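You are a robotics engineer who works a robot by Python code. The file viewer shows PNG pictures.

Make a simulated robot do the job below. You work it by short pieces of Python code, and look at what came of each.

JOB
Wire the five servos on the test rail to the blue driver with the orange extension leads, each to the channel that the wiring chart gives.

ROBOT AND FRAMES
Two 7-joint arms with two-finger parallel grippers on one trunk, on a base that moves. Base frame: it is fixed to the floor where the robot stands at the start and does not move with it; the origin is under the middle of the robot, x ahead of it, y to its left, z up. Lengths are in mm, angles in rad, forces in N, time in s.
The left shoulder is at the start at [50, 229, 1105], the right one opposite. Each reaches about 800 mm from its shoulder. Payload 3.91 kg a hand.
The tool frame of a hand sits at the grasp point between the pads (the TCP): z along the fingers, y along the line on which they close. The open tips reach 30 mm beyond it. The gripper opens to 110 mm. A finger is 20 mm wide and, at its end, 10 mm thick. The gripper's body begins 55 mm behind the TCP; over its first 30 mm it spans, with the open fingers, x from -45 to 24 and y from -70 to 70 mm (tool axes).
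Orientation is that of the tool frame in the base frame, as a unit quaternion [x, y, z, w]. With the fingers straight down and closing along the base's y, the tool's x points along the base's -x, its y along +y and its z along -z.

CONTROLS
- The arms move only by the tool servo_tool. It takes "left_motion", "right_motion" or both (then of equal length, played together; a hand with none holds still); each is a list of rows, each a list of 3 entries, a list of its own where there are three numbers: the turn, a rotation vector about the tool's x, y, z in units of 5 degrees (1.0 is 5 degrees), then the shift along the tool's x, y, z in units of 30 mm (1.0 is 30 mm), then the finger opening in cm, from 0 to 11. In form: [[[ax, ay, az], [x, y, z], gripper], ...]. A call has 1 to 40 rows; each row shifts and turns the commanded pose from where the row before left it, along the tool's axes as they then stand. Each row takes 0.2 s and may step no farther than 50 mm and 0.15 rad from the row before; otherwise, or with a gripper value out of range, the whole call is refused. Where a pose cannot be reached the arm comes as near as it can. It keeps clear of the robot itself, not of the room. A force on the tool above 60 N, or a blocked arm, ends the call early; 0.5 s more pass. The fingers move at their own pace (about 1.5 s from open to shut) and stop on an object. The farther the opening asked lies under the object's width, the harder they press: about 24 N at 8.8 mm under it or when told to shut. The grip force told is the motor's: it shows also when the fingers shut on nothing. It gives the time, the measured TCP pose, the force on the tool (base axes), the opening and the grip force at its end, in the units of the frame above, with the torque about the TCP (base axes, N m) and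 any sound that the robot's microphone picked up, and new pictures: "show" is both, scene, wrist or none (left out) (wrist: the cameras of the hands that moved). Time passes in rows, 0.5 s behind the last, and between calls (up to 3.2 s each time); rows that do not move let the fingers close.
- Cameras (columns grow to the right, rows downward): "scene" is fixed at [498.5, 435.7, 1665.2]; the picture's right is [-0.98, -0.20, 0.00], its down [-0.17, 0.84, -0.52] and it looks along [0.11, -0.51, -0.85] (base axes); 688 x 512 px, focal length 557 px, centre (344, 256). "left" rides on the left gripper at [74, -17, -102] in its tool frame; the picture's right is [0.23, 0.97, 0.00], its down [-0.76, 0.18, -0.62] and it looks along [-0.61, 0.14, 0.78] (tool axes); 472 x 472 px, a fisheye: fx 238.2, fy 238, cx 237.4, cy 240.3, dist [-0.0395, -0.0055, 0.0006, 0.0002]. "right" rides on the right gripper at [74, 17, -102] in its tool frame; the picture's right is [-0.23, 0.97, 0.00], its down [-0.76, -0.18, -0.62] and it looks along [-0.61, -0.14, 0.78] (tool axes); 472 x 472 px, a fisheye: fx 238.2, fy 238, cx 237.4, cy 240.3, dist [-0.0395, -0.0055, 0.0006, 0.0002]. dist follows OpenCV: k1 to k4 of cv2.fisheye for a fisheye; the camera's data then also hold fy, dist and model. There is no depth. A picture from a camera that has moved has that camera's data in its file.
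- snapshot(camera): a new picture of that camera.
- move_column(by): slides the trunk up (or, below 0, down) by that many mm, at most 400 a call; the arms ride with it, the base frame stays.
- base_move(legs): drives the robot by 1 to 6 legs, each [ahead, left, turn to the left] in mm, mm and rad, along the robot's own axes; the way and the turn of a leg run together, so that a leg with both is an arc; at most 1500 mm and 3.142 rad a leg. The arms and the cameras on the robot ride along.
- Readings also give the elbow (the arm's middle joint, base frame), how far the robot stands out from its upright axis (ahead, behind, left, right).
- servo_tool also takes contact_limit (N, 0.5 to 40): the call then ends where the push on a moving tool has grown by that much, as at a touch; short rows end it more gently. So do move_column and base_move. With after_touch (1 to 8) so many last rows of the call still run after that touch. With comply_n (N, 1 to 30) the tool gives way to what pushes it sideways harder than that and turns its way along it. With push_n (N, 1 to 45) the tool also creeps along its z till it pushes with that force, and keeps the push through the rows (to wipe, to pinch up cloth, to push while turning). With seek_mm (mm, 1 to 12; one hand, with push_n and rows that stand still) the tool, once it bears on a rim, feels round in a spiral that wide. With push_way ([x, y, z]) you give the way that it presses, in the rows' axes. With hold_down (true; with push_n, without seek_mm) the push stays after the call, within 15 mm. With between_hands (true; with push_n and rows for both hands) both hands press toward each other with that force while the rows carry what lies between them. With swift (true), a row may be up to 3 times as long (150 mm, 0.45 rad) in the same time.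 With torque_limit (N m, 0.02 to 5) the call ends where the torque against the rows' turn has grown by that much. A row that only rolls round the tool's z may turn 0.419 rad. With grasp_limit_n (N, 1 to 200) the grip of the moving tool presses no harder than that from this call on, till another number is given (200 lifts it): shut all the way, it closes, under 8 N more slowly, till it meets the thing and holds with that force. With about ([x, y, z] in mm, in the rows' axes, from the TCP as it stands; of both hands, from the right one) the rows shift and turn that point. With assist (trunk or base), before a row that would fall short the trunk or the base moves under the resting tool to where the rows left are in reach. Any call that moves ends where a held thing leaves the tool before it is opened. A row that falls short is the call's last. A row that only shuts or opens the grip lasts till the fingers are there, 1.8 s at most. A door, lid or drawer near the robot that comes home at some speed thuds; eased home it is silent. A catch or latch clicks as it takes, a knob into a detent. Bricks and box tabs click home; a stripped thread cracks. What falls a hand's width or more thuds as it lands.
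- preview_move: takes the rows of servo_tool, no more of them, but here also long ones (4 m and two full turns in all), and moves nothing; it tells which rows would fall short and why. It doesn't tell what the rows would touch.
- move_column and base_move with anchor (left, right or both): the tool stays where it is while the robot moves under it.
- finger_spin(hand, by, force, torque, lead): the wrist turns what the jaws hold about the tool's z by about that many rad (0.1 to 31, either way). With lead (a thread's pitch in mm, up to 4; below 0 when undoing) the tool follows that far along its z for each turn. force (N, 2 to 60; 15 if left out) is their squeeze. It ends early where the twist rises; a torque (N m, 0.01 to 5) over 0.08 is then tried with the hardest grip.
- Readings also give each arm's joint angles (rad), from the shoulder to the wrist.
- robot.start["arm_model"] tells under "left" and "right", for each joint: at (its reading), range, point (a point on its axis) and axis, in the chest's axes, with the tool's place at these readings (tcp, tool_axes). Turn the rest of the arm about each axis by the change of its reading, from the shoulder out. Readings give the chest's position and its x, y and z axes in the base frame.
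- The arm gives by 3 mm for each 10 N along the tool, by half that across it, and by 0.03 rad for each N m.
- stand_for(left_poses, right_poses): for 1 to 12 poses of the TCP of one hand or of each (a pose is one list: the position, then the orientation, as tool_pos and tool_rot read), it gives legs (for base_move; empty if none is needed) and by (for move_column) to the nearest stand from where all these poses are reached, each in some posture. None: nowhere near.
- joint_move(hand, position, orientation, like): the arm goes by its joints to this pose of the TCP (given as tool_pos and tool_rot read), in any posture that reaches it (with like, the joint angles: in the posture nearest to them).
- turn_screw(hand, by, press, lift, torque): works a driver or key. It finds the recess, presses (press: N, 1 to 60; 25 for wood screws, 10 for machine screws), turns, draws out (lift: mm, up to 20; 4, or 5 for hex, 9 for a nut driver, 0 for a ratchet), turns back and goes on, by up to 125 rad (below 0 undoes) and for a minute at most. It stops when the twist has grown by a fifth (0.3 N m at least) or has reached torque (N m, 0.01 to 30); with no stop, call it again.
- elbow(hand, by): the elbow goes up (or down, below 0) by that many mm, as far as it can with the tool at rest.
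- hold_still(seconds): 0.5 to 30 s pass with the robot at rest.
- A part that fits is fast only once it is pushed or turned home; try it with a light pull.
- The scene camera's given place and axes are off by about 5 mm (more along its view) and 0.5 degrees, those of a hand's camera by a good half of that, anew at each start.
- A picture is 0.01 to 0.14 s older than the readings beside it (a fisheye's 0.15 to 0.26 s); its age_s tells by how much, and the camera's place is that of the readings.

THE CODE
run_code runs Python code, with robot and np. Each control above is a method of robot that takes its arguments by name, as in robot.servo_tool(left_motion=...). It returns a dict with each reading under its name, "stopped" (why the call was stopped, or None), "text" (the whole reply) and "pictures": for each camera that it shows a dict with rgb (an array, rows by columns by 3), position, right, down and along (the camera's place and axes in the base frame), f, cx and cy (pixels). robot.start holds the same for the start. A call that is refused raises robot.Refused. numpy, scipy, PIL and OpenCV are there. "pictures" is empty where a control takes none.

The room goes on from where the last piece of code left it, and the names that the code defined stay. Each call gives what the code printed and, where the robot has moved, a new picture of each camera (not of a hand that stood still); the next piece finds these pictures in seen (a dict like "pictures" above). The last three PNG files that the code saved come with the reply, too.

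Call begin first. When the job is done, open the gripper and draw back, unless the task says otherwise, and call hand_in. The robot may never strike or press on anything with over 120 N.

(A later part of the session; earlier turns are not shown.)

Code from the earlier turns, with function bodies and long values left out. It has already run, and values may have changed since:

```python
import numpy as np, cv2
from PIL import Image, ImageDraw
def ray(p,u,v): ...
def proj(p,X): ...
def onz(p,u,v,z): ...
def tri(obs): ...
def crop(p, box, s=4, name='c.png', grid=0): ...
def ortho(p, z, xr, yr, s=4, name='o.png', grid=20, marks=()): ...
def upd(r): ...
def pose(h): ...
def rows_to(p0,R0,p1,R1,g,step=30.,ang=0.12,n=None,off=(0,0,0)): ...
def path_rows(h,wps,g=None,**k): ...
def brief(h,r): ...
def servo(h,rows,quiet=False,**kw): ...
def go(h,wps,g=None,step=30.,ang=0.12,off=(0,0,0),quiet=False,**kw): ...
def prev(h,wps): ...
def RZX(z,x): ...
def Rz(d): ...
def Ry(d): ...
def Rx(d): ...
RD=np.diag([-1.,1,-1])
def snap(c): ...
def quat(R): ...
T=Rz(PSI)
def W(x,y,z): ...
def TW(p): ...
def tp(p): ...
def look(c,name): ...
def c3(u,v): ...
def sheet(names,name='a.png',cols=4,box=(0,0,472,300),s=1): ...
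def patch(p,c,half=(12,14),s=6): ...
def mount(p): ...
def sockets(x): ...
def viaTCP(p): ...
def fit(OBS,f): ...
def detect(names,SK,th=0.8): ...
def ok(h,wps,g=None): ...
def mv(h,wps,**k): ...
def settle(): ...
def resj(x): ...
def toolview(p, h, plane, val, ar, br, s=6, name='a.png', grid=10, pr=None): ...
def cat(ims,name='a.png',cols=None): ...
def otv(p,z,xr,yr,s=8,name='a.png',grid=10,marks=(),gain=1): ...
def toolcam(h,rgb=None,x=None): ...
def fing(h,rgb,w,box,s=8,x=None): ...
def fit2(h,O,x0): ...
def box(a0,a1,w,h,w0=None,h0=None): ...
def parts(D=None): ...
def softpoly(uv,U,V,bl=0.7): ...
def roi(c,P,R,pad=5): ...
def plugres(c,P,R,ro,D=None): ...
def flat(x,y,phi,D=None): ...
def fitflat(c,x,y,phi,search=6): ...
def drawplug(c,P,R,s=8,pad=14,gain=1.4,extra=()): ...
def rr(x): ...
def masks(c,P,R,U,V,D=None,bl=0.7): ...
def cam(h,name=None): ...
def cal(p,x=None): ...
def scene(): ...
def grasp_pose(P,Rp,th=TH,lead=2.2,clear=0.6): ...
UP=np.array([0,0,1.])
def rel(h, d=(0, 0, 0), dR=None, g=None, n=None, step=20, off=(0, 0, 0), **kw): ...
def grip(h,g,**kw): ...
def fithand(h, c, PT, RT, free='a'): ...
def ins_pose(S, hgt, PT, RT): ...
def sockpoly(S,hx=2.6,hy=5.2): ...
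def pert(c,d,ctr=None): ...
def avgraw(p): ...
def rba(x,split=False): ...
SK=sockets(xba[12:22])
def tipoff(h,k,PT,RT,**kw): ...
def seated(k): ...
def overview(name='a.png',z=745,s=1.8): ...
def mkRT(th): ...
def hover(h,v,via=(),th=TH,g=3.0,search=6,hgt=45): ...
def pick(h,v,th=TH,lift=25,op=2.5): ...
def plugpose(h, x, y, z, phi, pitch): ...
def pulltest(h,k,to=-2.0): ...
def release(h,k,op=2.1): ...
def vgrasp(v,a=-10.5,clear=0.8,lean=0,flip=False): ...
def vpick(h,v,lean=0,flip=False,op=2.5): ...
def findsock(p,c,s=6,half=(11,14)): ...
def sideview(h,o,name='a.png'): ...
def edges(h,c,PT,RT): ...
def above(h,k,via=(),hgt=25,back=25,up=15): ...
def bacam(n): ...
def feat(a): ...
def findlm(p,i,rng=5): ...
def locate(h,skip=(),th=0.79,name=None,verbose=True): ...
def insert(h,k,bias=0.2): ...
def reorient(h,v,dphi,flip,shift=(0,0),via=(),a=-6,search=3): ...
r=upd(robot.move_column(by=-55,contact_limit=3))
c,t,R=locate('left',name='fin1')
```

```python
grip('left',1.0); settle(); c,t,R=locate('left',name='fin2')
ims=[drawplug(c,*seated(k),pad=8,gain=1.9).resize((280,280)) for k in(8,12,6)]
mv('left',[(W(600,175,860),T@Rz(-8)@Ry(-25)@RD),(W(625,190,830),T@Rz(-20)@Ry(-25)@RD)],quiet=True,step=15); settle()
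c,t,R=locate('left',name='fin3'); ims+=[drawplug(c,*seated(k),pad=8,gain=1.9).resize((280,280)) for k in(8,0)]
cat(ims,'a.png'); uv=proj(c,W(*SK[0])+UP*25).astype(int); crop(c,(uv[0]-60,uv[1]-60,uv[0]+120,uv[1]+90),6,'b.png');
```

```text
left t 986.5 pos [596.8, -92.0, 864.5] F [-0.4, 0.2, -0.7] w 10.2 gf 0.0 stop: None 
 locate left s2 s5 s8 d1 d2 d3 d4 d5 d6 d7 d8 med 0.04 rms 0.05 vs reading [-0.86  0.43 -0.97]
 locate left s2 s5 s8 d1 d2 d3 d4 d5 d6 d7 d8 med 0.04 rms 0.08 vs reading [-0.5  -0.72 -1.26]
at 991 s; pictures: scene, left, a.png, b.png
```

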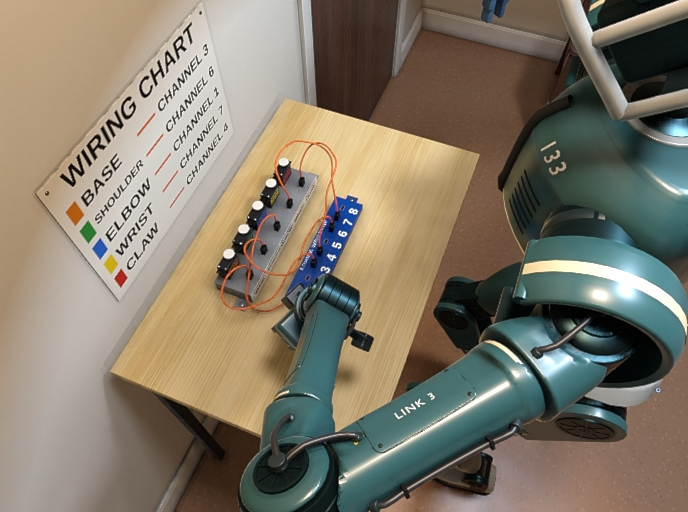

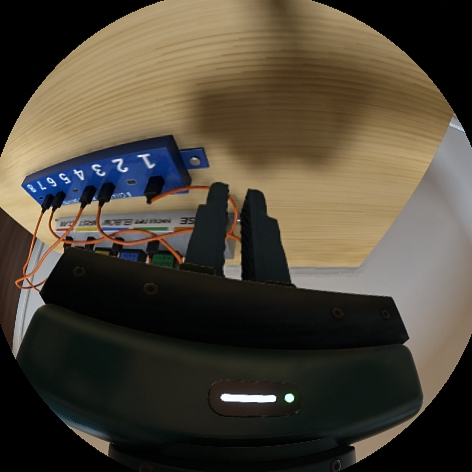

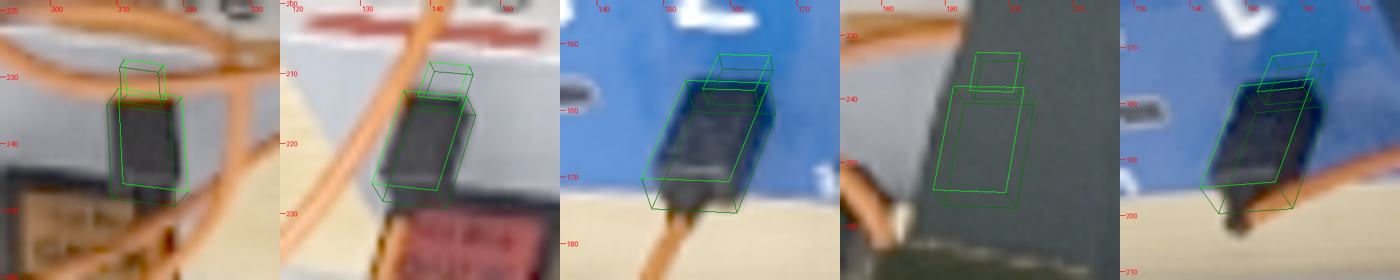

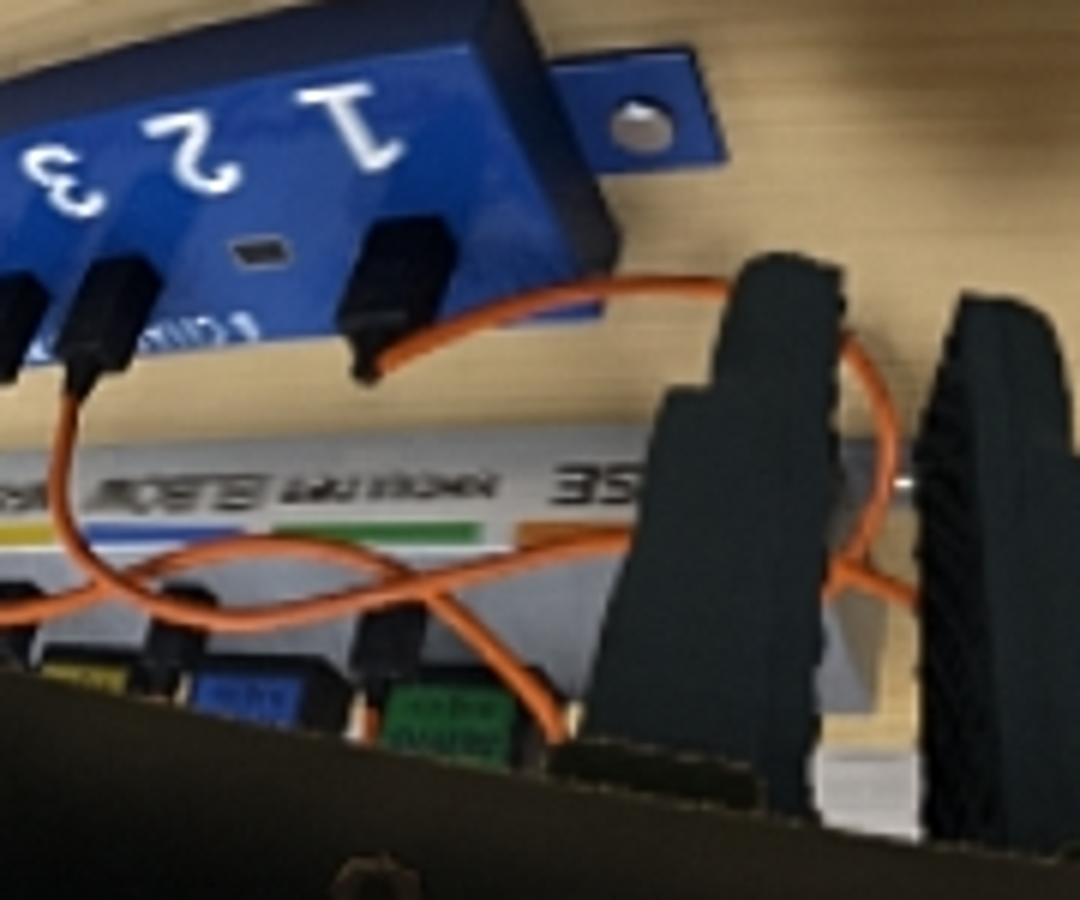

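```python
mv('left',[(W(590,220,900),T@Rz(-10)@Ry(-15)@RD),(W(570,300,980),T@RD),(W(440,500,1030),T@Rz(35)@RD)],quiet=True,step=20)
grip('left',11.0); grip('right',11.0)
r=upd(robot.hold_still(seconds=5)); print(r.get('heard'),r['left_force'],r['right_force'],r['left_grip_width'],r['right_grip_width'])
cs=scene(); crop(cs,(195,120,385,335),5,'a.png')
ys=280-np.arange(920)/2; zs=1130-np.arange(680)/2; Y,Z=np.meshgrid(ys,zs)
uv=proj(cs,np.stack([np.full_like(Y,929.5),Y,Z],-1)@T.T).astype(np.float32)
Image.fromarray(cv2.remap(cs['rgb'],uv[...,0],uv[...,1],cv2.INTER_CUBIC)).save('b.png')
```

```text
left t 997.9 pos [522.8, 416.5, 1026.5] F [0.0, 0.0, -0.3] w 110.2 gf 0.0 stop: None 
right t 999.7 pos [411.0, -528.5, 1029.6] F [0.9, 0.2, 0.7] w 109.7 gf 0.0 stop: None 
None [0.6, 0.4, -0.7] [-0.2, -0.1, 0.0] 110.2 109.7
at 1005 s; pictures: scene, right, left, a.png, b.png
```

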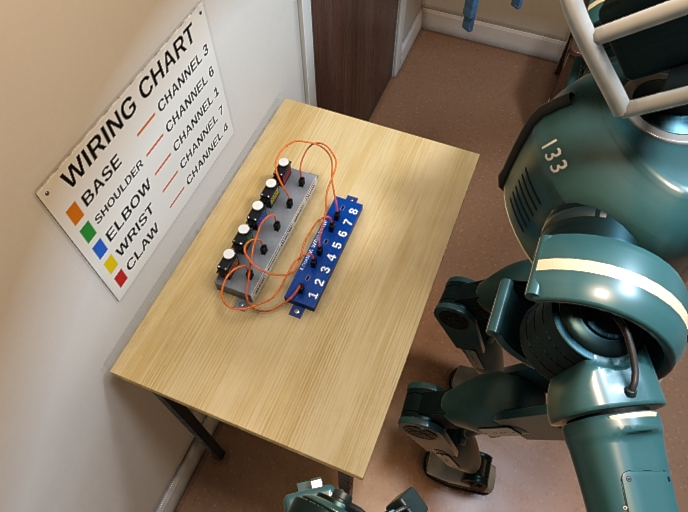

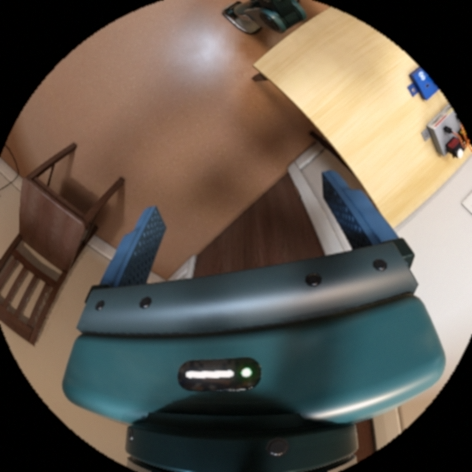

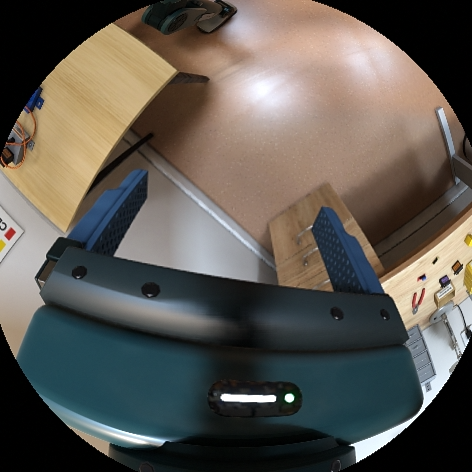

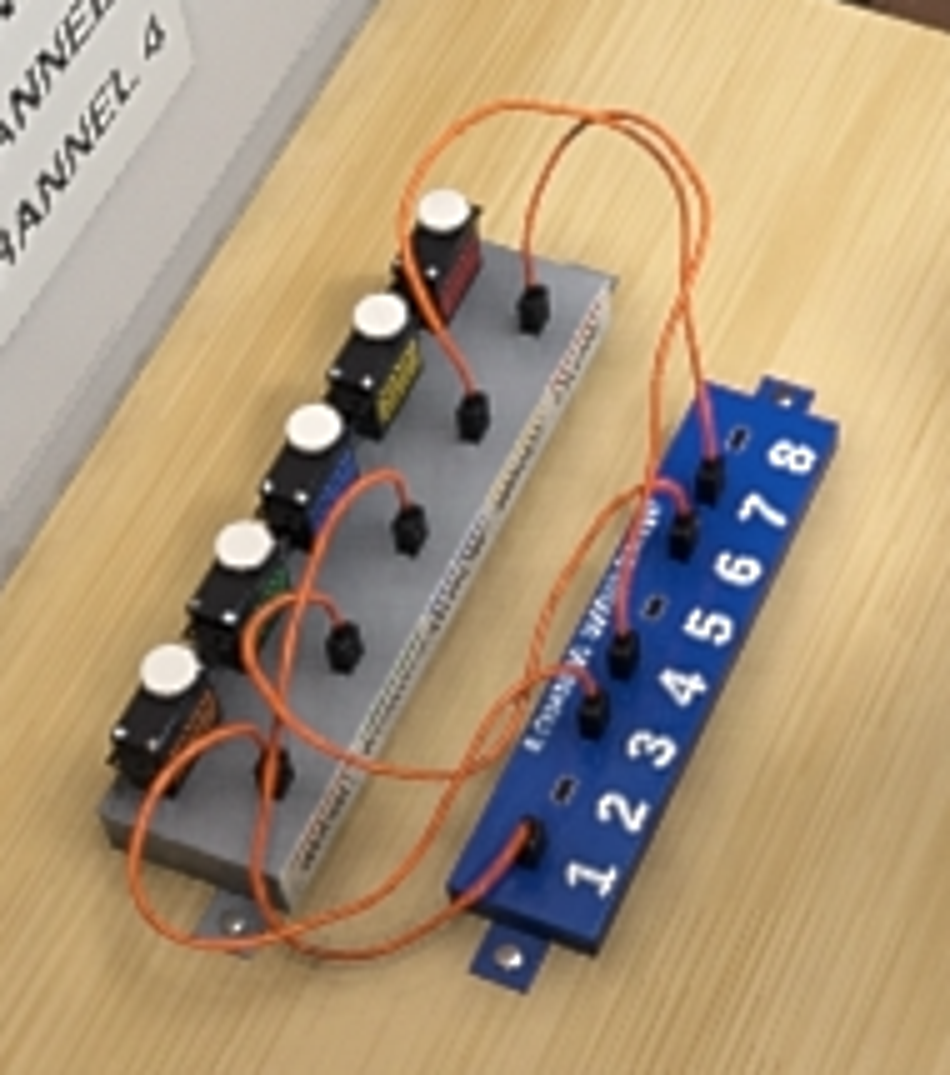

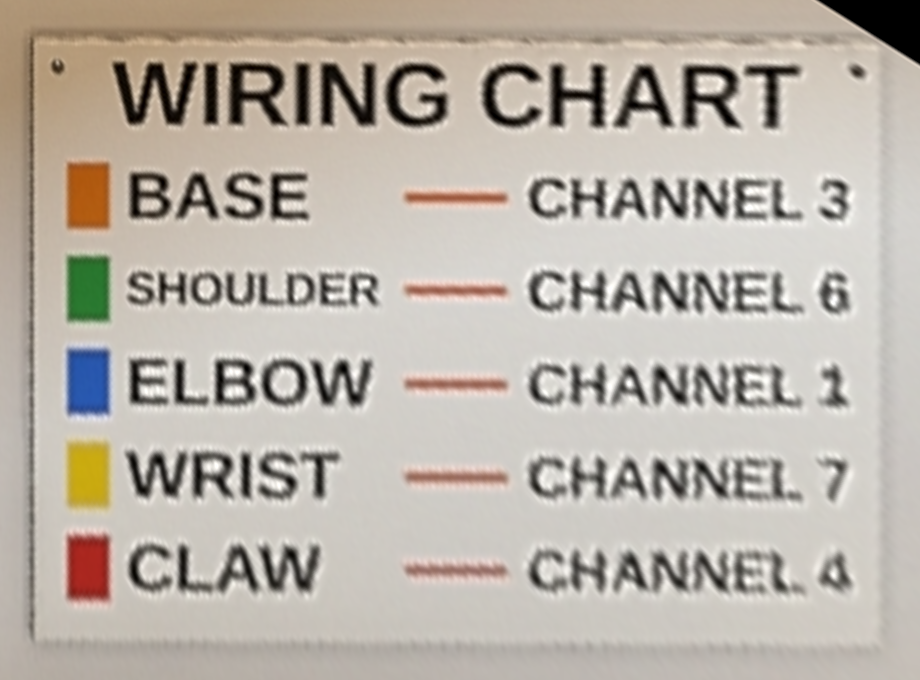

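Request:
hand_in()

```text
Handed in.
```

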